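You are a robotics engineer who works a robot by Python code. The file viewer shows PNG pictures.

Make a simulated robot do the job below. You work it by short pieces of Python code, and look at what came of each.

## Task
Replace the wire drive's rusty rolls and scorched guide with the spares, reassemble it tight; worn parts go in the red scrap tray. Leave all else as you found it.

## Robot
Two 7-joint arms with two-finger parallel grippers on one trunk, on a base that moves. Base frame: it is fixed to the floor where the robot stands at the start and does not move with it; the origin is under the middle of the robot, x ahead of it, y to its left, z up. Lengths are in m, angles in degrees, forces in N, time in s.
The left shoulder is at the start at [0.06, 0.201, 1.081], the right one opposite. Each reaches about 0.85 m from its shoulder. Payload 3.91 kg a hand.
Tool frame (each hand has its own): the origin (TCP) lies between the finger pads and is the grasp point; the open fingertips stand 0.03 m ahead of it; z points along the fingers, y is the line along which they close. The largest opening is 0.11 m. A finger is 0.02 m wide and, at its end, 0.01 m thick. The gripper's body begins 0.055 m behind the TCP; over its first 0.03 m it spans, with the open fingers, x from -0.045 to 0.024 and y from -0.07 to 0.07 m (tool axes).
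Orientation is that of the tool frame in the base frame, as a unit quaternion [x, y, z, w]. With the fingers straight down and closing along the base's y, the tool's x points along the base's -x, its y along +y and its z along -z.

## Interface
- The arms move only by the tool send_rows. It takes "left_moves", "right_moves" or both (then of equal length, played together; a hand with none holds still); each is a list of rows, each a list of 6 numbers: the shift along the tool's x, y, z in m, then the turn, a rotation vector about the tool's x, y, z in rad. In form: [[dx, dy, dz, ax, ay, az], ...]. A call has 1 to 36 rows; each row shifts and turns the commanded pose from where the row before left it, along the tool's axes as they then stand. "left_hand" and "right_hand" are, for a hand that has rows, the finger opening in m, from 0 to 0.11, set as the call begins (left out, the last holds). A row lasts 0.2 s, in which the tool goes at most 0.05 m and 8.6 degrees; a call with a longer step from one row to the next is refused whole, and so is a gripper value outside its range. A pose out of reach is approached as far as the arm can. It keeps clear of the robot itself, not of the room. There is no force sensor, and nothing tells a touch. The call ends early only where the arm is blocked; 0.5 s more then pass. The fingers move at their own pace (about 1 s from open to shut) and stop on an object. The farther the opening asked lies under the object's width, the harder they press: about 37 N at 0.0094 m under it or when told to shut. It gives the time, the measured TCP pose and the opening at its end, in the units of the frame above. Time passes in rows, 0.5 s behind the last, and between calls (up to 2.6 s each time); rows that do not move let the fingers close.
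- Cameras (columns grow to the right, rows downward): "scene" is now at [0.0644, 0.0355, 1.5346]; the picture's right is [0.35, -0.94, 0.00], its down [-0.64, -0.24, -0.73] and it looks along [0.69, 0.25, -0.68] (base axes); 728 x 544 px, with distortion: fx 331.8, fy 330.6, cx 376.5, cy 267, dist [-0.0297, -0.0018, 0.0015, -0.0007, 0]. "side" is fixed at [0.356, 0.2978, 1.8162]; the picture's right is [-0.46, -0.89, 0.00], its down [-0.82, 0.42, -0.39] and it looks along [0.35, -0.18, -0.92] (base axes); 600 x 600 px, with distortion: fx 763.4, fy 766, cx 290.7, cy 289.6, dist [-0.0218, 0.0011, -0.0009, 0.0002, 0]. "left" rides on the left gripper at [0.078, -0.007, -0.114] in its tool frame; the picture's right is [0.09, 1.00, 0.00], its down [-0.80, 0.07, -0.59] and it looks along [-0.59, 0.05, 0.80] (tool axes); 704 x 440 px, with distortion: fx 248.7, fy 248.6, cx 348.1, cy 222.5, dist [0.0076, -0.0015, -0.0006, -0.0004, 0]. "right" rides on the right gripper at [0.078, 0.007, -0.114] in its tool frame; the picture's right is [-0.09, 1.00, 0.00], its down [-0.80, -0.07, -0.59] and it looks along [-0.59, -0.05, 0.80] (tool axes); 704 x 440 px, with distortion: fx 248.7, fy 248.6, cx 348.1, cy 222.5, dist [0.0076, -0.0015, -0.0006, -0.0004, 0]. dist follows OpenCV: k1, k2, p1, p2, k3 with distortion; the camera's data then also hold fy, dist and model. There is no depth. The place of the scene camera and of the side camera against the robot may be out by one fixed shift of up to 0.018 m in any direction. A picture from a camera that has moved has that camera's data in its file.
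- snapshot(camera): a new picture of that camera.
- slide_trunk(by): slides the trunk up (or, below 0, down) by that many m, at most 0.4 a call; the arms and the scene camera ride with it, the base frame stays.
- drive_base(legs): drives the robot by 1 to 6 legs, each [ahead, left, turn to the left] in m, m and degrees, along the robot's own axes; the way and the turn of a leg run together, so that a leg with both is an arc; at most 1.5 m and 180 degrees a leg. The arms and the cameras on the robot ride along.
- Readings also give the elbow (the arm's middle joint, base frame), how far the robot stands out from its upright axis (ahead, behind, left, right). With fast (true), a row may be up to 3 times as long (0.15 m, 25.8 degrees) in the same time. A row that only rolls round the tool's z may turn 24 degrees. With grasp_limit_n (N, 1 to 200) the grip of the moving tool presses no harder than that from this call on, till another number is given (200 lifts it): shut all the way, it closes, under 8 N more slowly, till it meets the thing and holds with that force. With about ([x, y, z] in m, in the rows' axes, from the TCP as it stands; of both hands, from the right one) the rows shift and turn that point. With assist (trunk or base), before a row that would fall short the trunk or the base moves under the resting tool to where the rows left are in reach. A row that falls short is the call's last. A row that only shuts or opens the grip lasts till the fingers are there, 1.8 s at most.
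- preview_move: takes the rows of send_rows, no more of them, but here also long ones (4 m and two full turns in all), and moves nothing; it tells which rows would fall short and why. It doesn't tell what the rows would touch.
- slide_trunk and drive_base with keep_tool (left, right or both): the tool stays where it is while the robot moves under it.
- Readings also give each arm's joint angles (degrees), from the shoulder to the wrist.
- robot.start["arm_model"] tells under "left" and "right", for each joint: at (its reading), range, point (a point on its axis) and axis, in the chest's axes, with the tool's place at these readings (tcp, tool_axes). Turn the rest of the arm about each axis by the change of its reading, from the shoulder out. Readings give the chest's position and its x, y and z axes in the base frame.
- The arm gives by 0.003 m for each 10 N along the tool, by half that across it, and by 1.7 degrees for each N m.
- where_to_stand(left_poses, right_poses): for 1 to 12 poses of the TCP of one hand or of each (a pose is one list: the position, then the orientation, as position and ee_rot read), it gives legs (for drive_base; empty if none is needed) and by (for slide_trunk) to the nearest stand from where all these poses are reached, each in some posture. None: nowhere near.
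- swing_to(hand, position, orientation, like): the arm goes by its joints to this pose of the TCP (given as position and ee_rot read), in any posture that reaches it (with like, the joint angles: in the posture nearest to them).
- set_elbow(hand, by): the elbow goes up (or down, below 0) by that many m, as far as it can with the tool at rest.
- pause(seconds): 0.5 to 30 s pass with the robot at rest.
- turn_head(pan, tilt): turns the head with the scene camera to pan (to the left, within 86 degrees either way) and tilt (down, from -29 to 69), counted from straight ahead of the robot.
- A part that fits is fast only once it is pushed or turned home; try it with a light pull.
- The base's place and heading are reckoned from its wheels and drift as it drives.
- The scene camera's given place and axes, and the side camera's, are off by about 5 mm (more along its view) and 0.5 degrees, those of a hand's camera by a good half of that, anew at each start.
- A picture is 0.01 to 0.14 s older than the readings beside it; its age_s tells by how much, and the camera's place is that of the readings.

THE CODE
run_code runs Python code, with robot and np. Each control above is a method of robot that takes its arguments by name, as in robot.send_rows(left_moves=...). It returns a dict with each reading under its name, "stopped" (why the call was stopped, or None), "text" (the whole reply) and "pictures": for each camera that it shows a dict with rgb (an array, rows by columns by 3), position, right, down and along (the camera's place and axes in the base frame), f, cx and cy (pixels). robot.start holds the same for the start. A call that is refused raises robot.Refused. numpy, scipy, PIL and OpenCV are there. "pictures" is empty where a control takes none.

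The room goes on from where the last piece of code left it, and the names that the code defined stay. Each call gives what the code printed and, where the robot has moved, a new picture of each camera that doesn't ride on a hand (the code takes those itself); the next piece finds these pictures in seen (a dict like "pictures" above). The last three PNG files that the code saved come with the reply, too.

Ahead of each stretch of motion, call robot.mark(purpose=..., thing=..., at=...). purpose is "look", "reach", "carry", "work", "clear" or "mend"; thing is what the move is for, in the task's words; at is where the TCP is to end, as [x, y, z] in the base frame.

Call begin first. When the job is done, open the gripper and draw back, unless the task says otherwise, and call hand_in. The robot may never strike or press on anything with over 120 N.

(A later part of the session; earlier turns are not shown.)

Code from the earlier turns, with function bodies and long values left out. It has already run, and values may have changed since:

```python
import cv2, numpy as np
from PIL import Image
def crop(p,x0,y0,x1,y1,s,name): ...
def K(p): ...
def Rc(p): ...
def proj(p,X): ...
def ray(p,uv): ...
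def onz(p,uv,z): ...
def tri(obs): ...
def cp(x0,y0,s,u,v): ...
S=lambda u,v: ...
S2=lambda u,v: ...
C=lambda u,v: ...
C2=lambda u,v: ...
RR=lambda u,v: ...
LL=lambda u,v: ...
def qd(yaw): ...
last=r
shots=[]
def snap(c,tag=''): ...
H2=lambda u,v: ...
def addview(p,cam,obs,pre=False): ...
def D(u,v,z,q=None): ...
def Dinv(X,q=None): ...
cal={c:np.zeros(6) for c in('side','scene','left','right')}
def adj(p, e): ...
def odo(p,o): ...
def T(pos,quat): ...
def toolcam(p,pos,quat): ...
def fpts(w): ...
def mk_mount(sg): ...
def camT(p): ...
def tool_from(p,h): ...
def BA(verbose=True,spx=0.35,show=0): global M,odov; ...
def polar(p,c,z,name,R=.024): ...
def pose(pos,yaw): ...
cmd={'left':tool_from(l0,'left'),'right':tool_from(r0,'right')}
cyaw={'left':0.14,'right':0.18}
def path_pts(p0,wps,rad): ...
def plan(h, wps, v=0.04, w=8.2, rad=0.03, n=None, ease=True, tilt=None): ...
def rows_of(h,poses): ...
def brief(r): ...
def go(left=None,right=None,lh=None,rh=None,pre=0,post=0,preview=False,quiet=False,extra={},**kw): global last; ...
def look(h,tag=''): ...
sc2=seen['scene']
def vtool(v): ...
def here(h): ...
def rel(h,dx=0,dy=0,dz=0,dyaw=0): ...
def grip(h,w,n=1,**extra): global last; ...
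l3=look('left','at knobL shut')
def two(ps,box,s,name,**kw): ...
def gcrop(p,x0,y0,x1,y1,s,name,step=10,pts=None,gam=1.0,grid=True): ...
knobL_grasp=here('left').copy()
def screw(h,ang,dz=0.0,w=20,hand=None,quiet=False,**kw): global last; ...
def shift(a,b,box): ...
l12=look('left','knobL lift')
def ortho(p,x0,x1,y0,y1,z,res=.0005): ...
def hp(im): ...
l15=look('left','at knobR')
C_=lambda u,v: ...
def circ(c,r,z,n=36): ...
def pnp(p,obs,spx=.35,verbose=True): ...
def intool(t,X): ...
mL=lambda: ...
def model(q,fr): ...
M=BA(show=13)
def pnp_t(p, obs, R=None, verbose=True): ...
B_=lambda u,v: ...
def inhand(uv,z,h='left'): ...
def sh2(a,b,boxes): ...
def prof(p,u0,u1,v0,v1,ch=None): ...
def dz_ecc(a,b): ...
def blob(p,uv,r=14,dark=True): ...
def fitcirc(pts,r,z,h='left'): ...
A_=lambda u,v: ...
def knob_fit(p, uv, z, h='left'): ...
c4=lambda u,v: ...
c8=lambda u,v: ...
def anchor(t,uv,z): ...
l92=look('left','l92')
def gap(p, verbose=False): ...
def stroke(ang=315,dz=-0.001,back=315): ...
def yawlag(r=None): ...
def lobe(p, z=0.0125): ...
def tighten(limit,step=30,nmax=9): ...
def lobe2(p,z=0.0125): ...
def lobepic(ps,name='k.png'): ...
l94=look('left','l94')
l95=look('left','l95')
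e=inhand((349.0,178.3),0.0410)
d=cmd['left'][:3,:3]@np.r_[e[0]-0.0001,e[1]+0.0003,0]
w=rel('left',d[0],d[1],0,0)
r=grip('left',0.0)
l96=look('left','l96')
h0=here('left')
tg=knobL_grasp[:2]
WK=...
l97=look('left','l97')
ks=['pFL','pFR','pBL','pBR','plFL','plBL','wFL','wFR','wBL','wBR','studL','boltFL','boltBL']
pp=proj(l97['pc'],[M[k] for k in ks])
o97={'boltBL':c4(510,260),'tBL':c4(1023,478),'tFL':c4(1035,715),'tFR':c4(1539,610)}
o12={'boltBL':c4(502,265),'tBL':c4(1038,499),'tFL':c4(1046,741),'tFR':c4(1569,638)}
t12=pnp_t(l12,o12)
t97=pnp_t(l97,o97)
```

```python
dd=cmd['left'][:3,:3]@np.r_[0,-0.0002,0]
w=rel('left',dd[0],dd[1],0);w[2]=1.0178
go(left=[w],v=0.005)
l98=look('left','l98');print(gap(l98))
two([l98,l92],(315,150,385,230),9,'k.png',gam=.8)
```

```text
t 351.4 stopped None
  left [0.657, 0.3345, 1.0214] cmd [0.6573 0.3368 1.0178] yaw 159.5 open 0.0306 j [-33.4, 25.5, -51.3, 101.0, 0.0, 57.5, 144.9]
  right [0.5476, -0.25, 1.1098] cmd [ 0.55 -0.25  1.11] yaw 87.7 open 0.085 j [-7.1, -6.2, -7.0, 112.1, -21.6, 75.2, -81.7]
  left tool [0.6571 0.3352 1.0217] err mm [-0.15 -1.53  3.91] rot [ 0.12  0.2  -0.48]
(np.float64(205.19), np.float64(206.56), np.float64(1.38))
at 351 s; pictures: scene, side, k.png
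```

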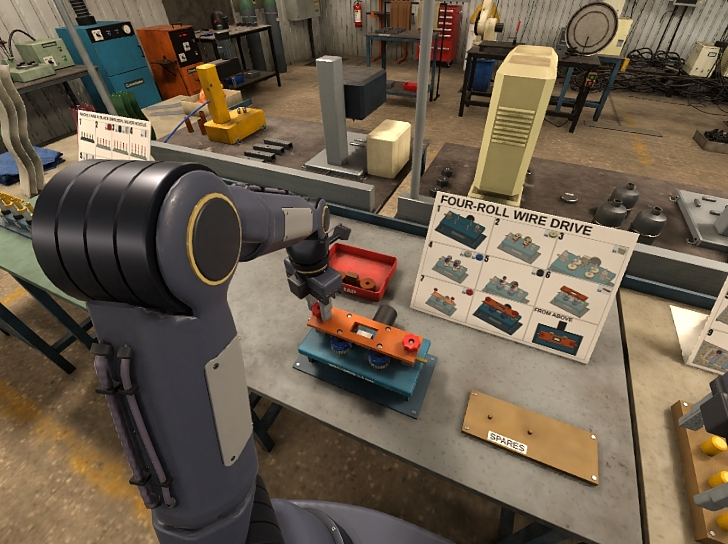

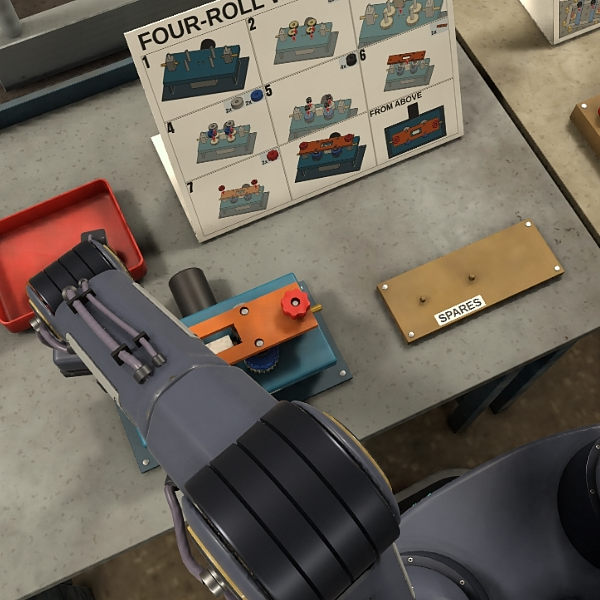

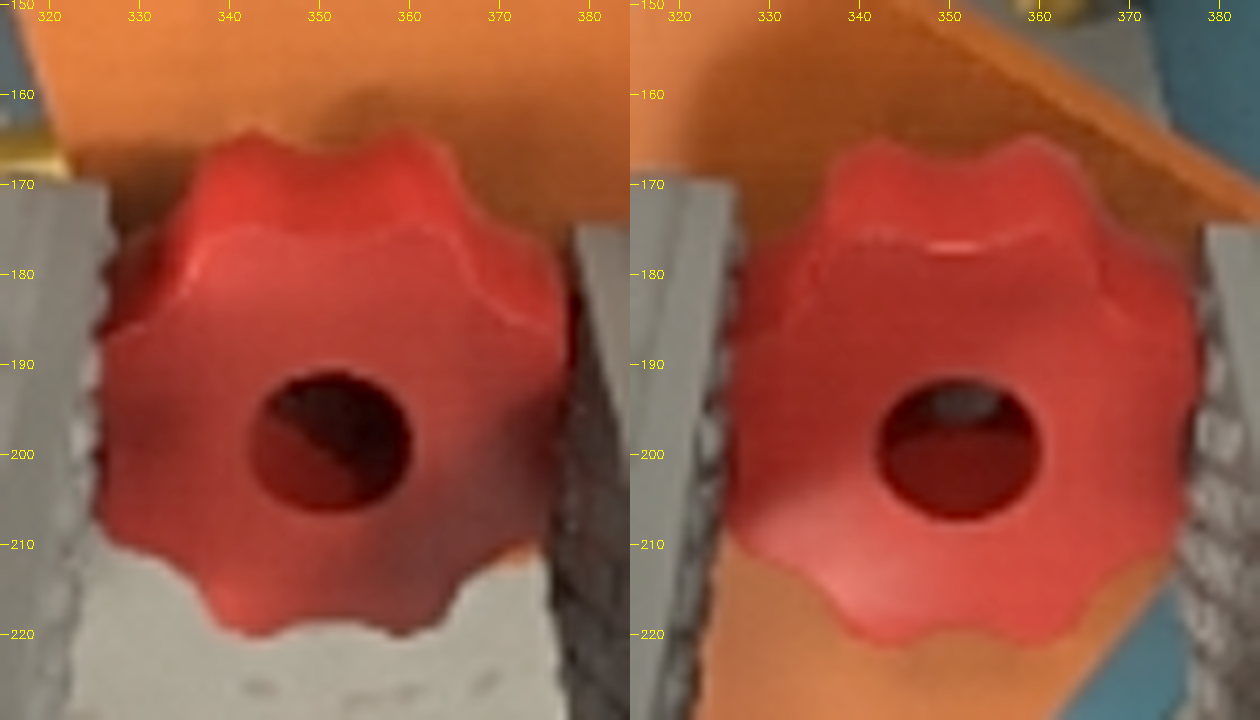

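```python
robot.mark(purpose='work',thing='left knob',at=[0.6573,0.3368,1.0136])
screw('left',-315,dz=-0.001,w=22)
l99=look('left','l99');print(gap(l99),yawlag(),lobe2(l99))
two([l98,l99,l3],(325,175,377,222),10,'k.png',gam=.4)
```

```text
t 355.0 left [0.6565, 0.3364, 1.0213] cmd [0.6573 0.3368 1.0168] yaw -155.5 open 0.0306 j7 -147.6
  left tool [0.6585 0.3361 1.0214] err mm [ 1.24 -0.65  4.62] rot [-0.08 -0.02  0.13]
(np.float64(196.56), np.float64(206.69), np.float64(10.12)) 0.20965376172158198 -4.3
at 355 s; pictures: scene, side, k.png
```

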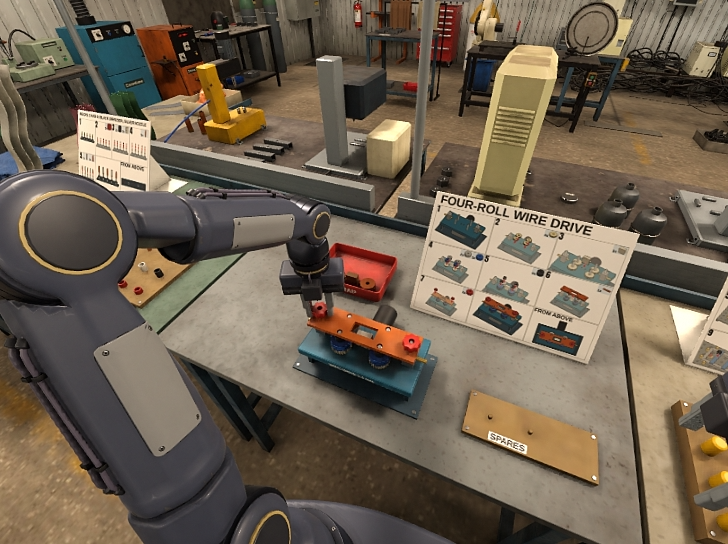

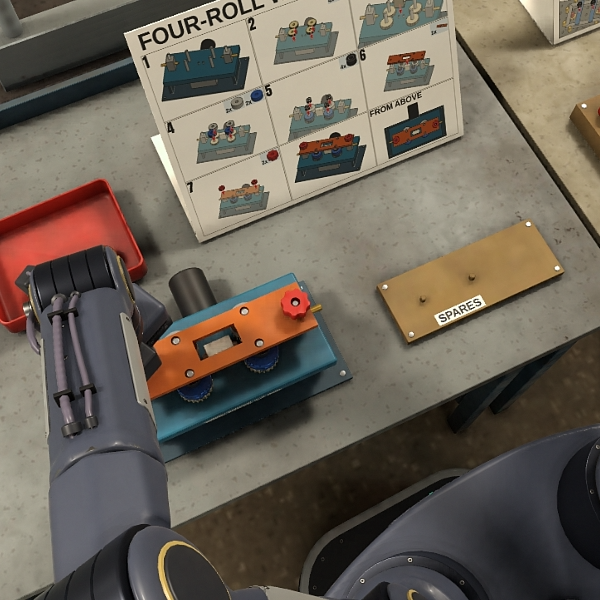

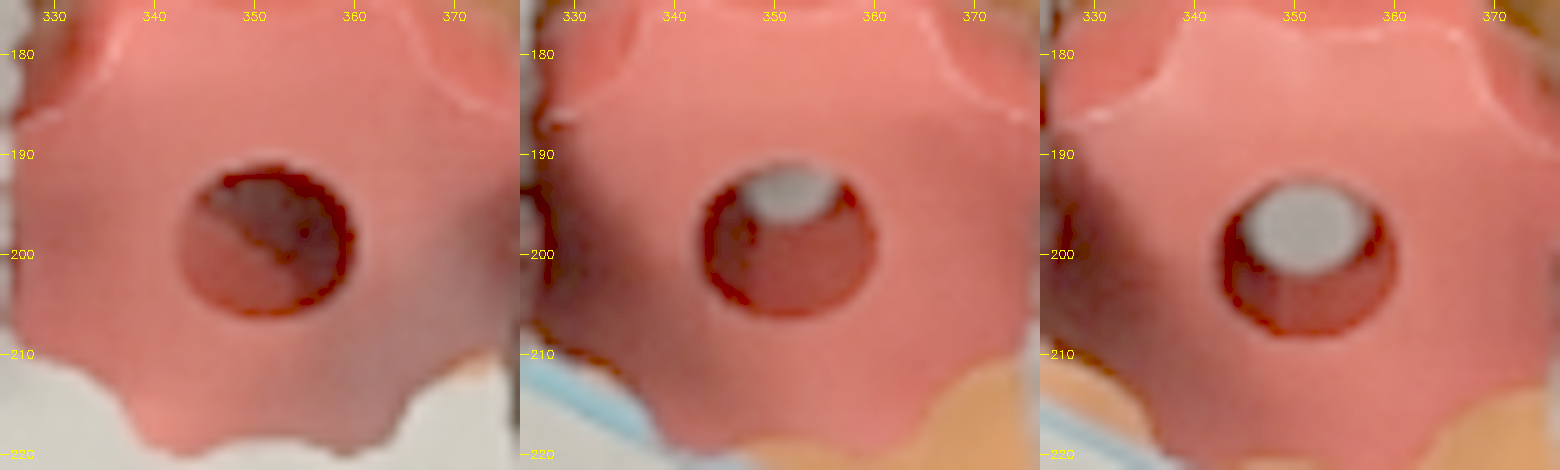

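```python
kl_=[]
for i in range(3):
    r=stroke(315,dz=-0.00095);p=look('left');kl_.append(p);print('>>',gap(p),round(yawlag(),2),lobe2(p))
    if r['stopped'] or r['left_opening']>0.0311 or yawlag()>0.7: break
two(kl_+[l3],(325,175,377,222),8,'k.png',gam=.5)
```

```text
t 360.6 stopped None
  left [0.6578, 0.3357, 1.0179] cmd [0.6573 0.3368 1.0168] yaw 159.5 open 0.0304 j [-32.5, 24.9, -50.0, 101.6, -0.7, 56.4, 145.6]
  right [0.5479, -0.2502, 1.1098] cmd [ 0.55 -0.25  1.11] yaw 87.7 open 0.085 j [-7.1, -6.3, -6.9, 112.1, -21.6, 75.2, -81.6]
t 364.2 left [0.6577, 0.3365, 1.0164] cmd [0.6573 0.3368 1.0159] yaw -155.5 open 0.0304 j7 -147.7
  left tool [0.6583 0.3362 1.0192] err mm [ 1.05 -0.58  3.36] rot [ 0.01 -0.07 -0.3 ]
>> (np.float64(199.56), np.float64(209.31), np.float64(9.75)) -0.26 -5.5
t 369.2 stopped None
  left [0.6565, 0.3354, 1.0197] cmd [0.6573 0.3368 1.0159] yaw 159.5 open 0.0305 j [-31.8, 24.8, -49.1, 101.6, -1.2, 56.6, 146.3]
  right [0.5478, -0.2502, 1.1097] cmd [ 0.55 -0.25  1.11] yaw 87.7 open 0.085 j [-7.1, -6.3, -7.0, 112.2, -21.6, 75.1, -81.6]
t 372.9 left [0.6567, 0.336, 1.0167] cmd [0.6573 0.3368 1.0149] yaw -155.5 open 0.0305 j7 -147.2
  left tool [0.6565 0.3354 1.0173] err mm [-0.85 -1.37  2.37] rot [ 0.06  0.01 -0.04]
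>> (np.float64(198.56), np.float64(207.31), np.float64(8.75)) -0.01 -7.9
t 378.3 stopped None
  left [0.6564, 0.3354, 1.0162] cmd [0.6573 0.3368 1.0149] yaw 159.5 open 0.0307 j [-31.5, 24.7, -48.7, 101.8, -1.4, 56.2, 146.4]
  right [0.5479, -0.2501, 1.1098] cmd [ 0.55 -0.25  1.11] yaw 87.7 open 0.085 j [-7.1, -6.3, -6.9, 112.1, -21.6, 75.3, -81.6]
t 382.0 left [0.6568, 0.3352, 1.0159] cmd [0.6573 0.3368 1.014 ] yaw -155.5 open 0.0307 j7 -147.5
  left tool [0.6577 0.3353 1.015 ] err mm [ 0.42 -1.43  1.02] rot [-0.02 -0.04 -0.55]
>> (np.float64(200.69), np.float64(208.44), np.float64(7.75)) -0.49 -8.4
at 382 s; pictures: scene, side, k.png
```

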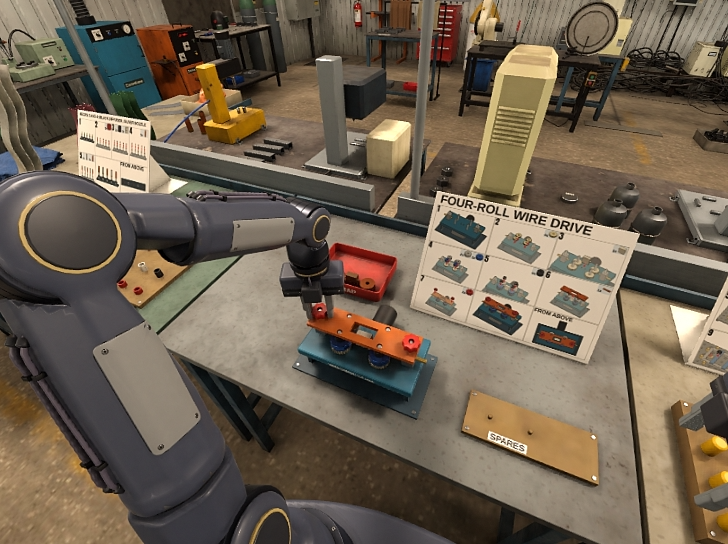

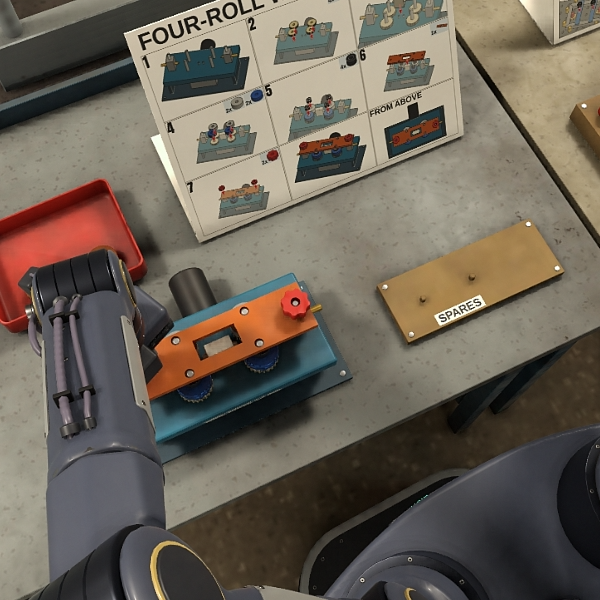

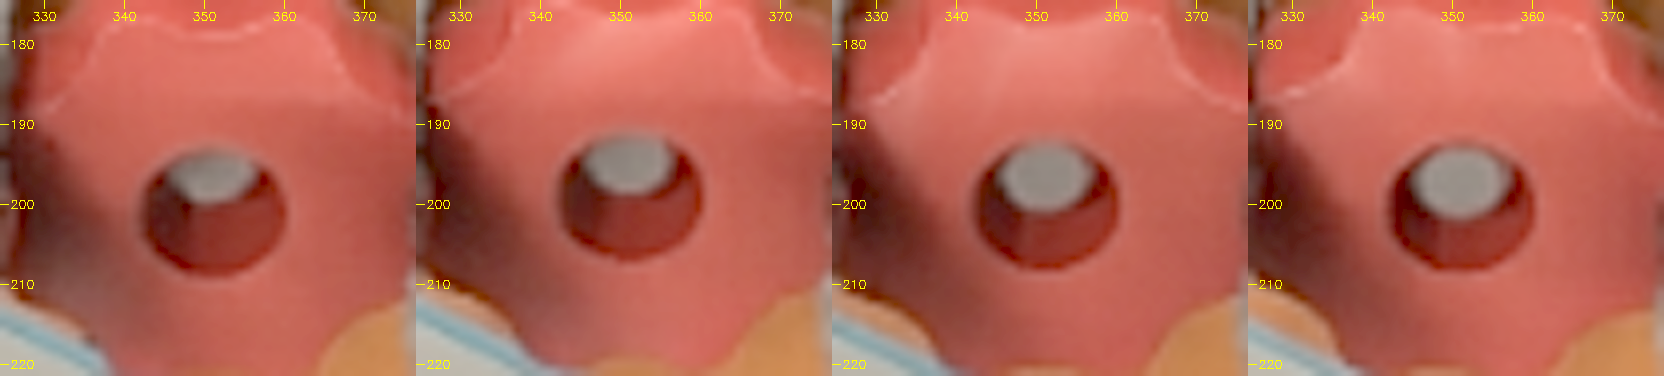

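```python
r=stroke(185,dz=-0.0004,back=315);p=snap('left','');steps=[p];print('>>',gap(p),round(yawlag(),2),lobe2(p))
for i in range(7):
    if last['stopped'] or last['left_opening']>0.0312 or cyaw['left']-15<-156: break
    screw('left',-15,w=20);p=snap('left','');steps.append(p);print('   lag %.2f'%yawlag(),gap(p),lobe2(p))
lobepic(steps[-4:])
```

```text
t 387.2 stopped None
  left [0.6566, 0.3354, 1.0155] cmd [0.6573 0.3368 1.014 ] yaw 159.5 open 0.0304 j [-31.0, 24.6, -48.3, 101.8, -1.4, 56.2, 146.4]
  right [0.5479, -0.2501, 1.1097] cmd [ 0.55 -0.25  1.11] yaw 87.7 open 0.085 j [-7.1, -6.3, -6.9, 112.0, -21.5, 75.3, -81.6]
t 389.6 left [0.6572, 0.3352, 1.0155] cmd [0.6573 0.3368 1.0136] yaw -25.5 open 0.0304 j7 -23.4
>> (np.float64(200.81), np.float64(207.56), np.float64(6.75)) -0.15 -5.6
t 390.4 left [0.6571, 0.3351, 1.0155] cmd [0.6573 0.3368 1.0136] yaw -40.5 open 0.0304 j7 -36.9
   lag 0.37 (np.float64(200.81), np.float64(207.56), np.float64(6.75)) -3.4
t 391.1 left [0.6567, 0.3354, 1.0155] cmd [0.6573 0.3368 1.0136] yaw -55.5 open 0.0306 j7 -51.0
   lag 0.88 (np.float64(201.44), np.float64(208.44), np.float64(7.0)) -8.1
t 391.8 left [0.6564, 0.3362, 1.0141] cmd [0.6573 0.3368 1.0136] yaw -70.5 open 0.0315 j7 -65.1
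   lag 1.12 (np.float64(203.44), np.float64(210.06), np.float64(6.62)) -12.1
at 392 s; pictures: scene, side, k.png
```

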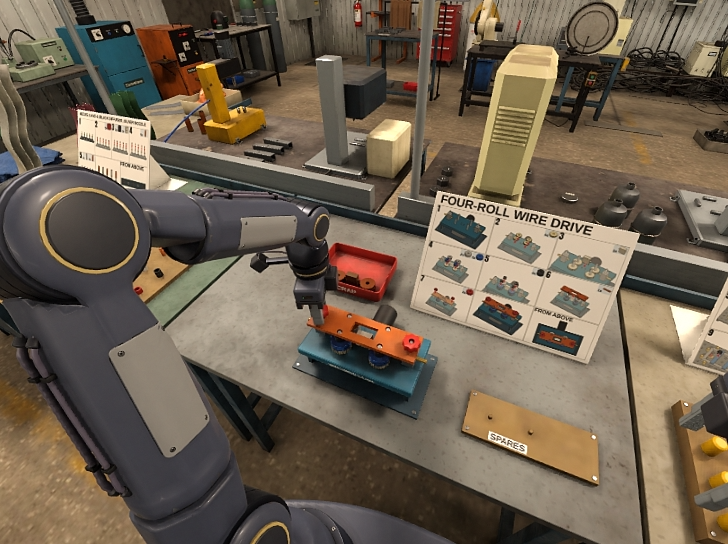

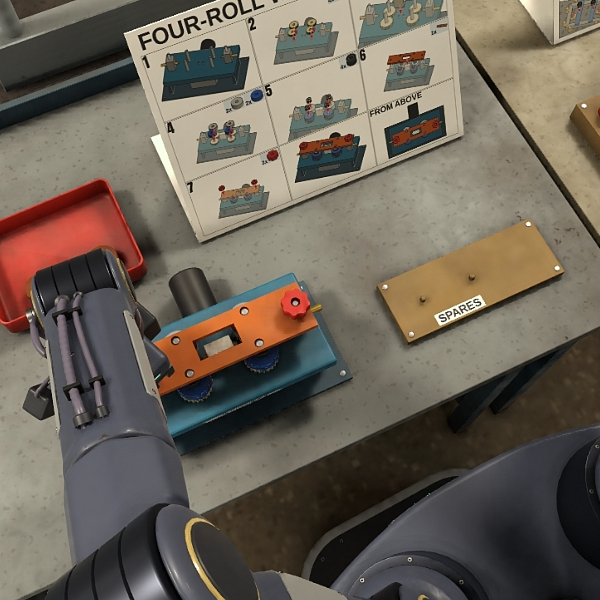

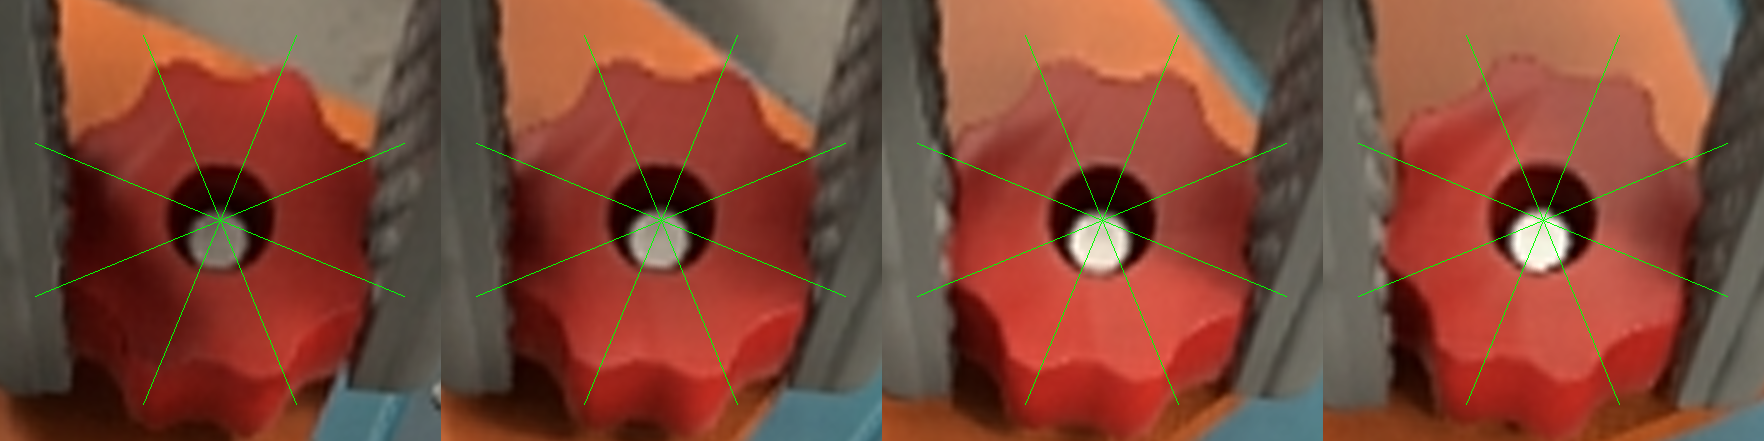

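```python
screw('left',-10,w=20);p=snap('left','');steps.append(p);print('   lag %.2f'%yawlag(),gap(p),lobe2(p))
lobepic(steps[-2:])
```

```text
t 392.6 left [0.6572, 0.3372, 1.0148] cmd [0.6573 0.3368 1.0136] yaw -80.5 open 0.0326 j7 -74.9
   lag 0.80 (np.float64(204.19), np.float64(210.69), np.float64(6.5)) -21.7
at 393 s; pictures: scene, side, k.png
```

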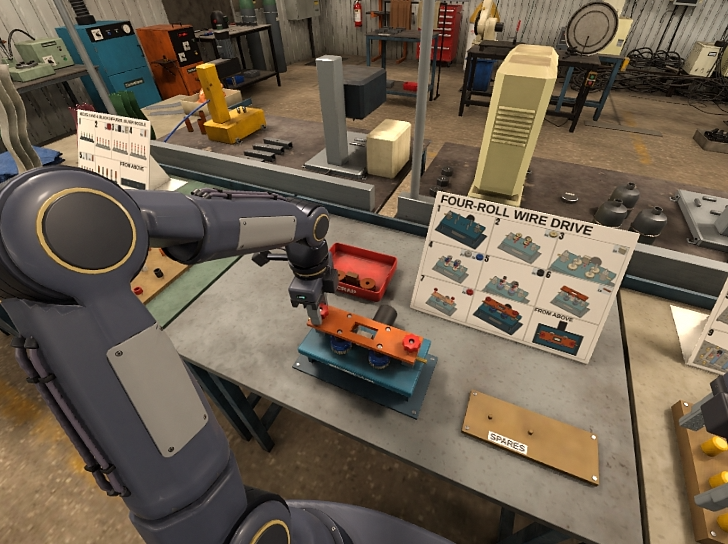

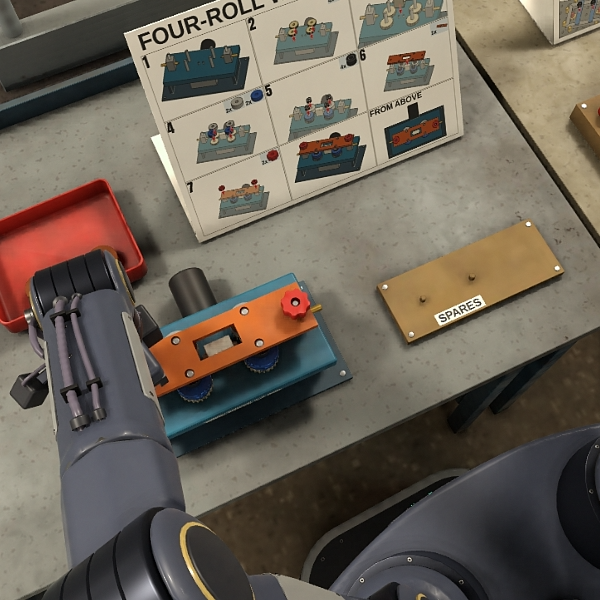

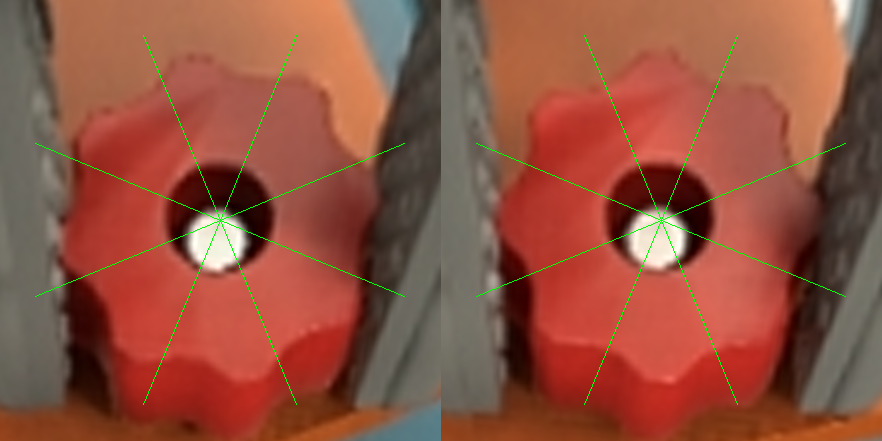

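```python
robot.mark(purpose='clear',thing='left knob',at=[0.56,0.54,1.12])
grip('left',0.06)
h0=here('left')
go(left=[[h0[0],h0[1],1.075,h0[3]+5],[0.56,0.54,1.12,-25]],v=0.04,rad=0.025)
sdF=snap('side','final');scF=snap('scene','final');lF=look('left','final')
gcrop(sdF,0,160,380,480,4,'a.png',grid=False)
print(type(shots),len(shots))
s0=robot.start['pictures']['side']
Image.fromarray(np.hstack([s0['rgb'],sdF['rgb']])).save('b.png')
Image.fromarray(np.hstack([sc2['rgb'],scF['rgb']])).save('c.png')
```

```text
t 393.3 stopped None
  left [0.6577, 0.3363, 1.0148] cmd [0.6573 0.3368 1.0136] yaw -80.5 open 0.0596 j [4.6, 18.2, -1.9, 102.0, -22.7, 59.3, -75.4]
  right [0.5473, -0.2492, 1.1094] cmd [ 0.55 -0.25  1.11] yaw 87.7 open 0.085 j [-7.1, -6.3, -6.9, 112.0, -21.5, 75.3, -81.6]
t 396.2 stopped None
  left [0.5587, 0.5398, 1.1216] cmd [0.56 0.54 1.12] yaw -25.0 open 0.0596 j [19.1, 4.8, -17.4, 85.9, -14.8, 77.5, -60.1]
  right [0.5474, -0.2487, 1.1096] cmd [ 0.55 -0.25  1.11] yaw 87.7 open 0.085 j [-7.1, -6.2, -6.9, 112.0, -21.5, 75.3, -81.6]
  left tool [0.5604 0.5381 1.1222] err mm [ 0.35 -1.93  2.2 ] rot [-0.06 -0.13 -0.41]
<class 'list'> 143
at 396 s; pictures: scene, side, a.png, b.png, c.png
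```

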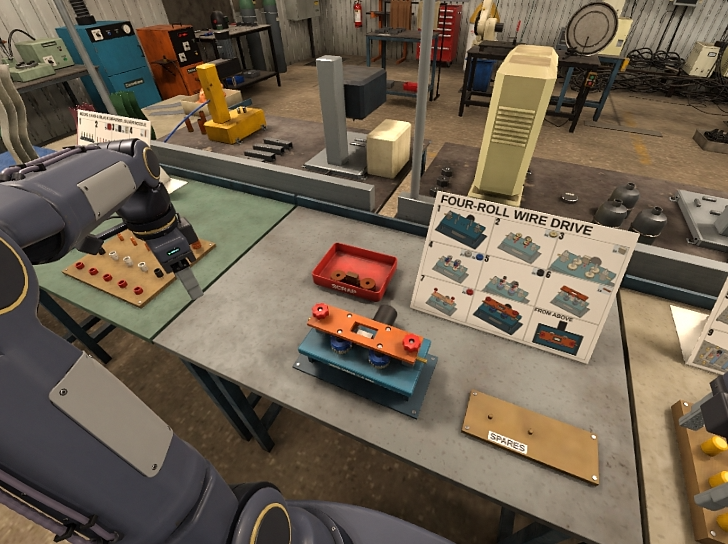

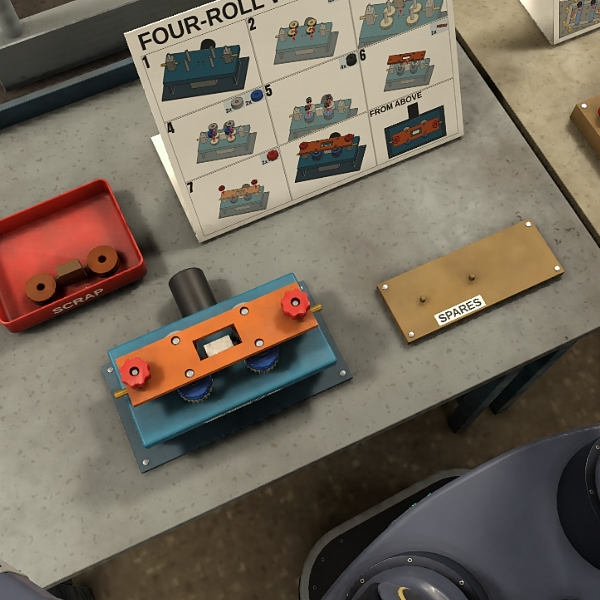

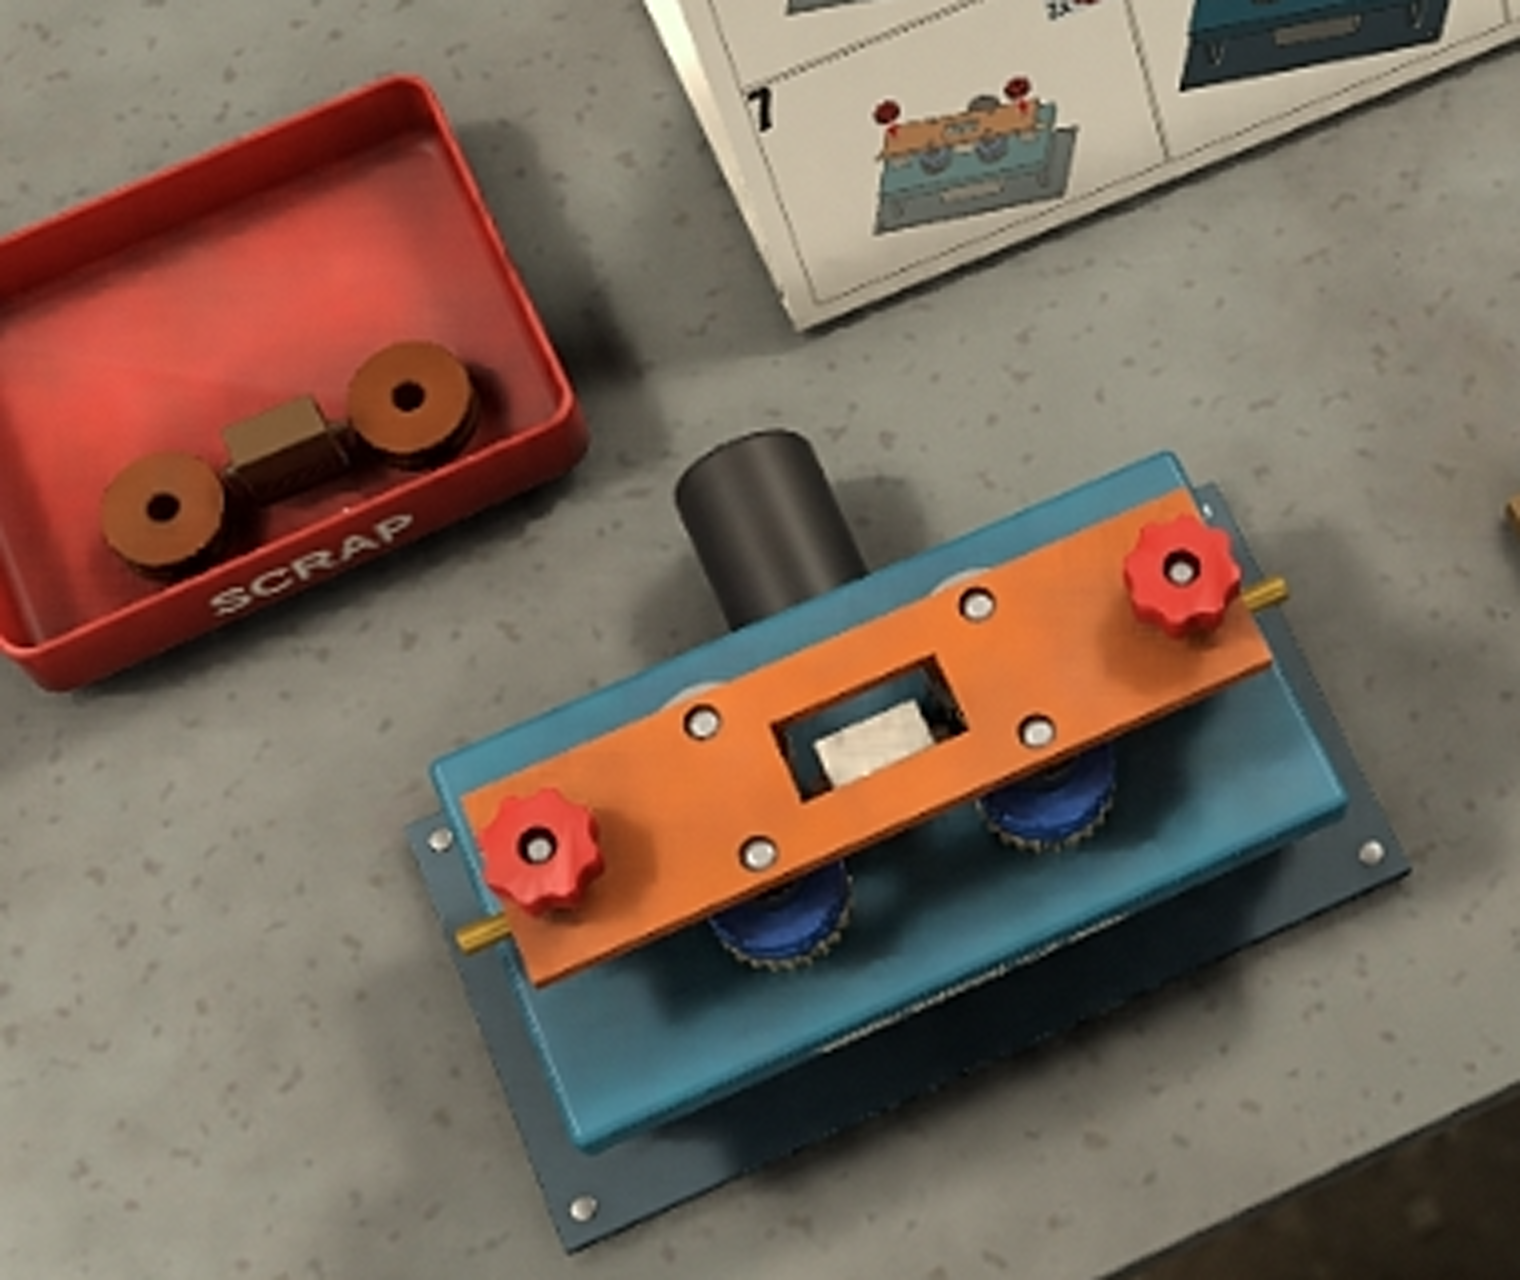

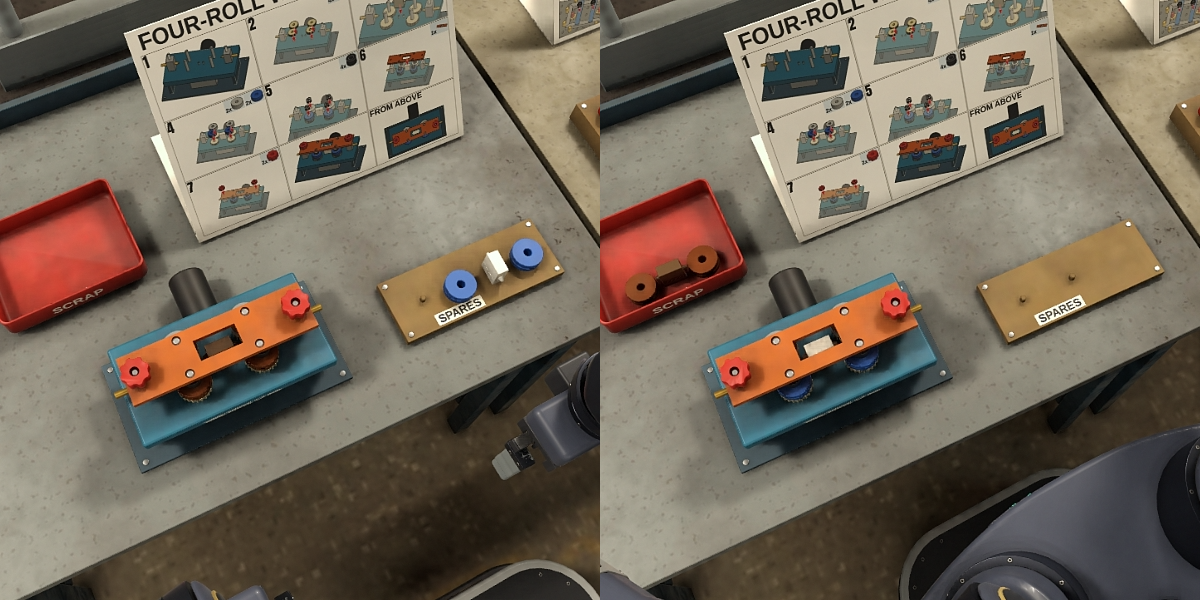

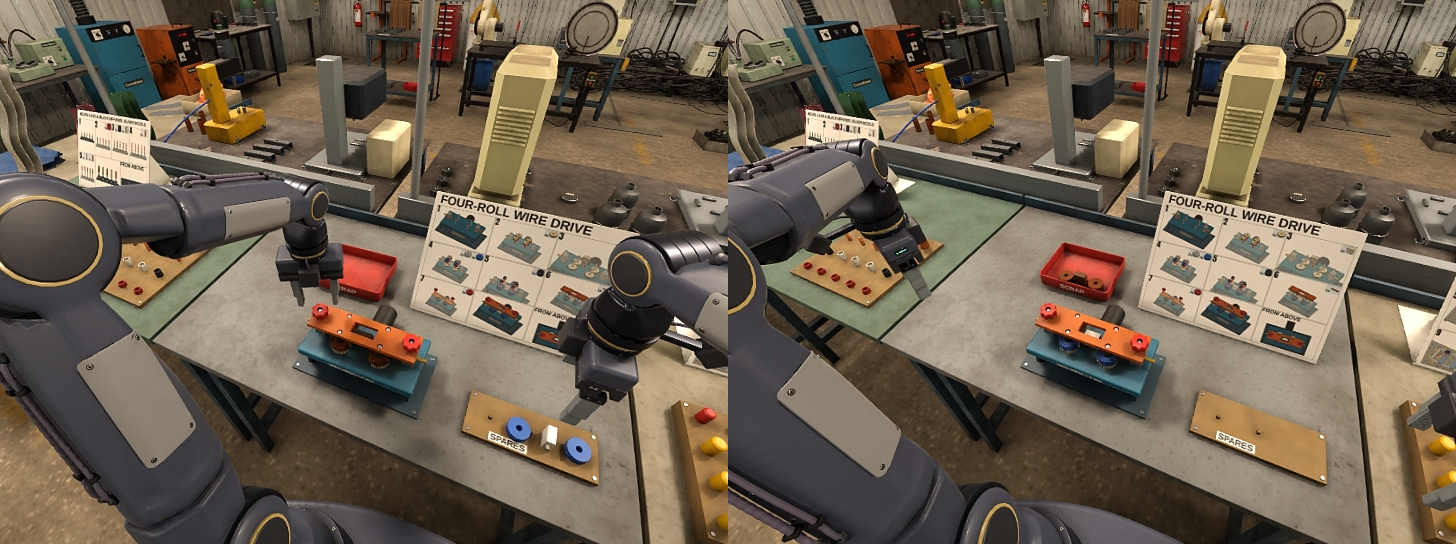

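Request:
hand_in()

```text
Handed in.
```

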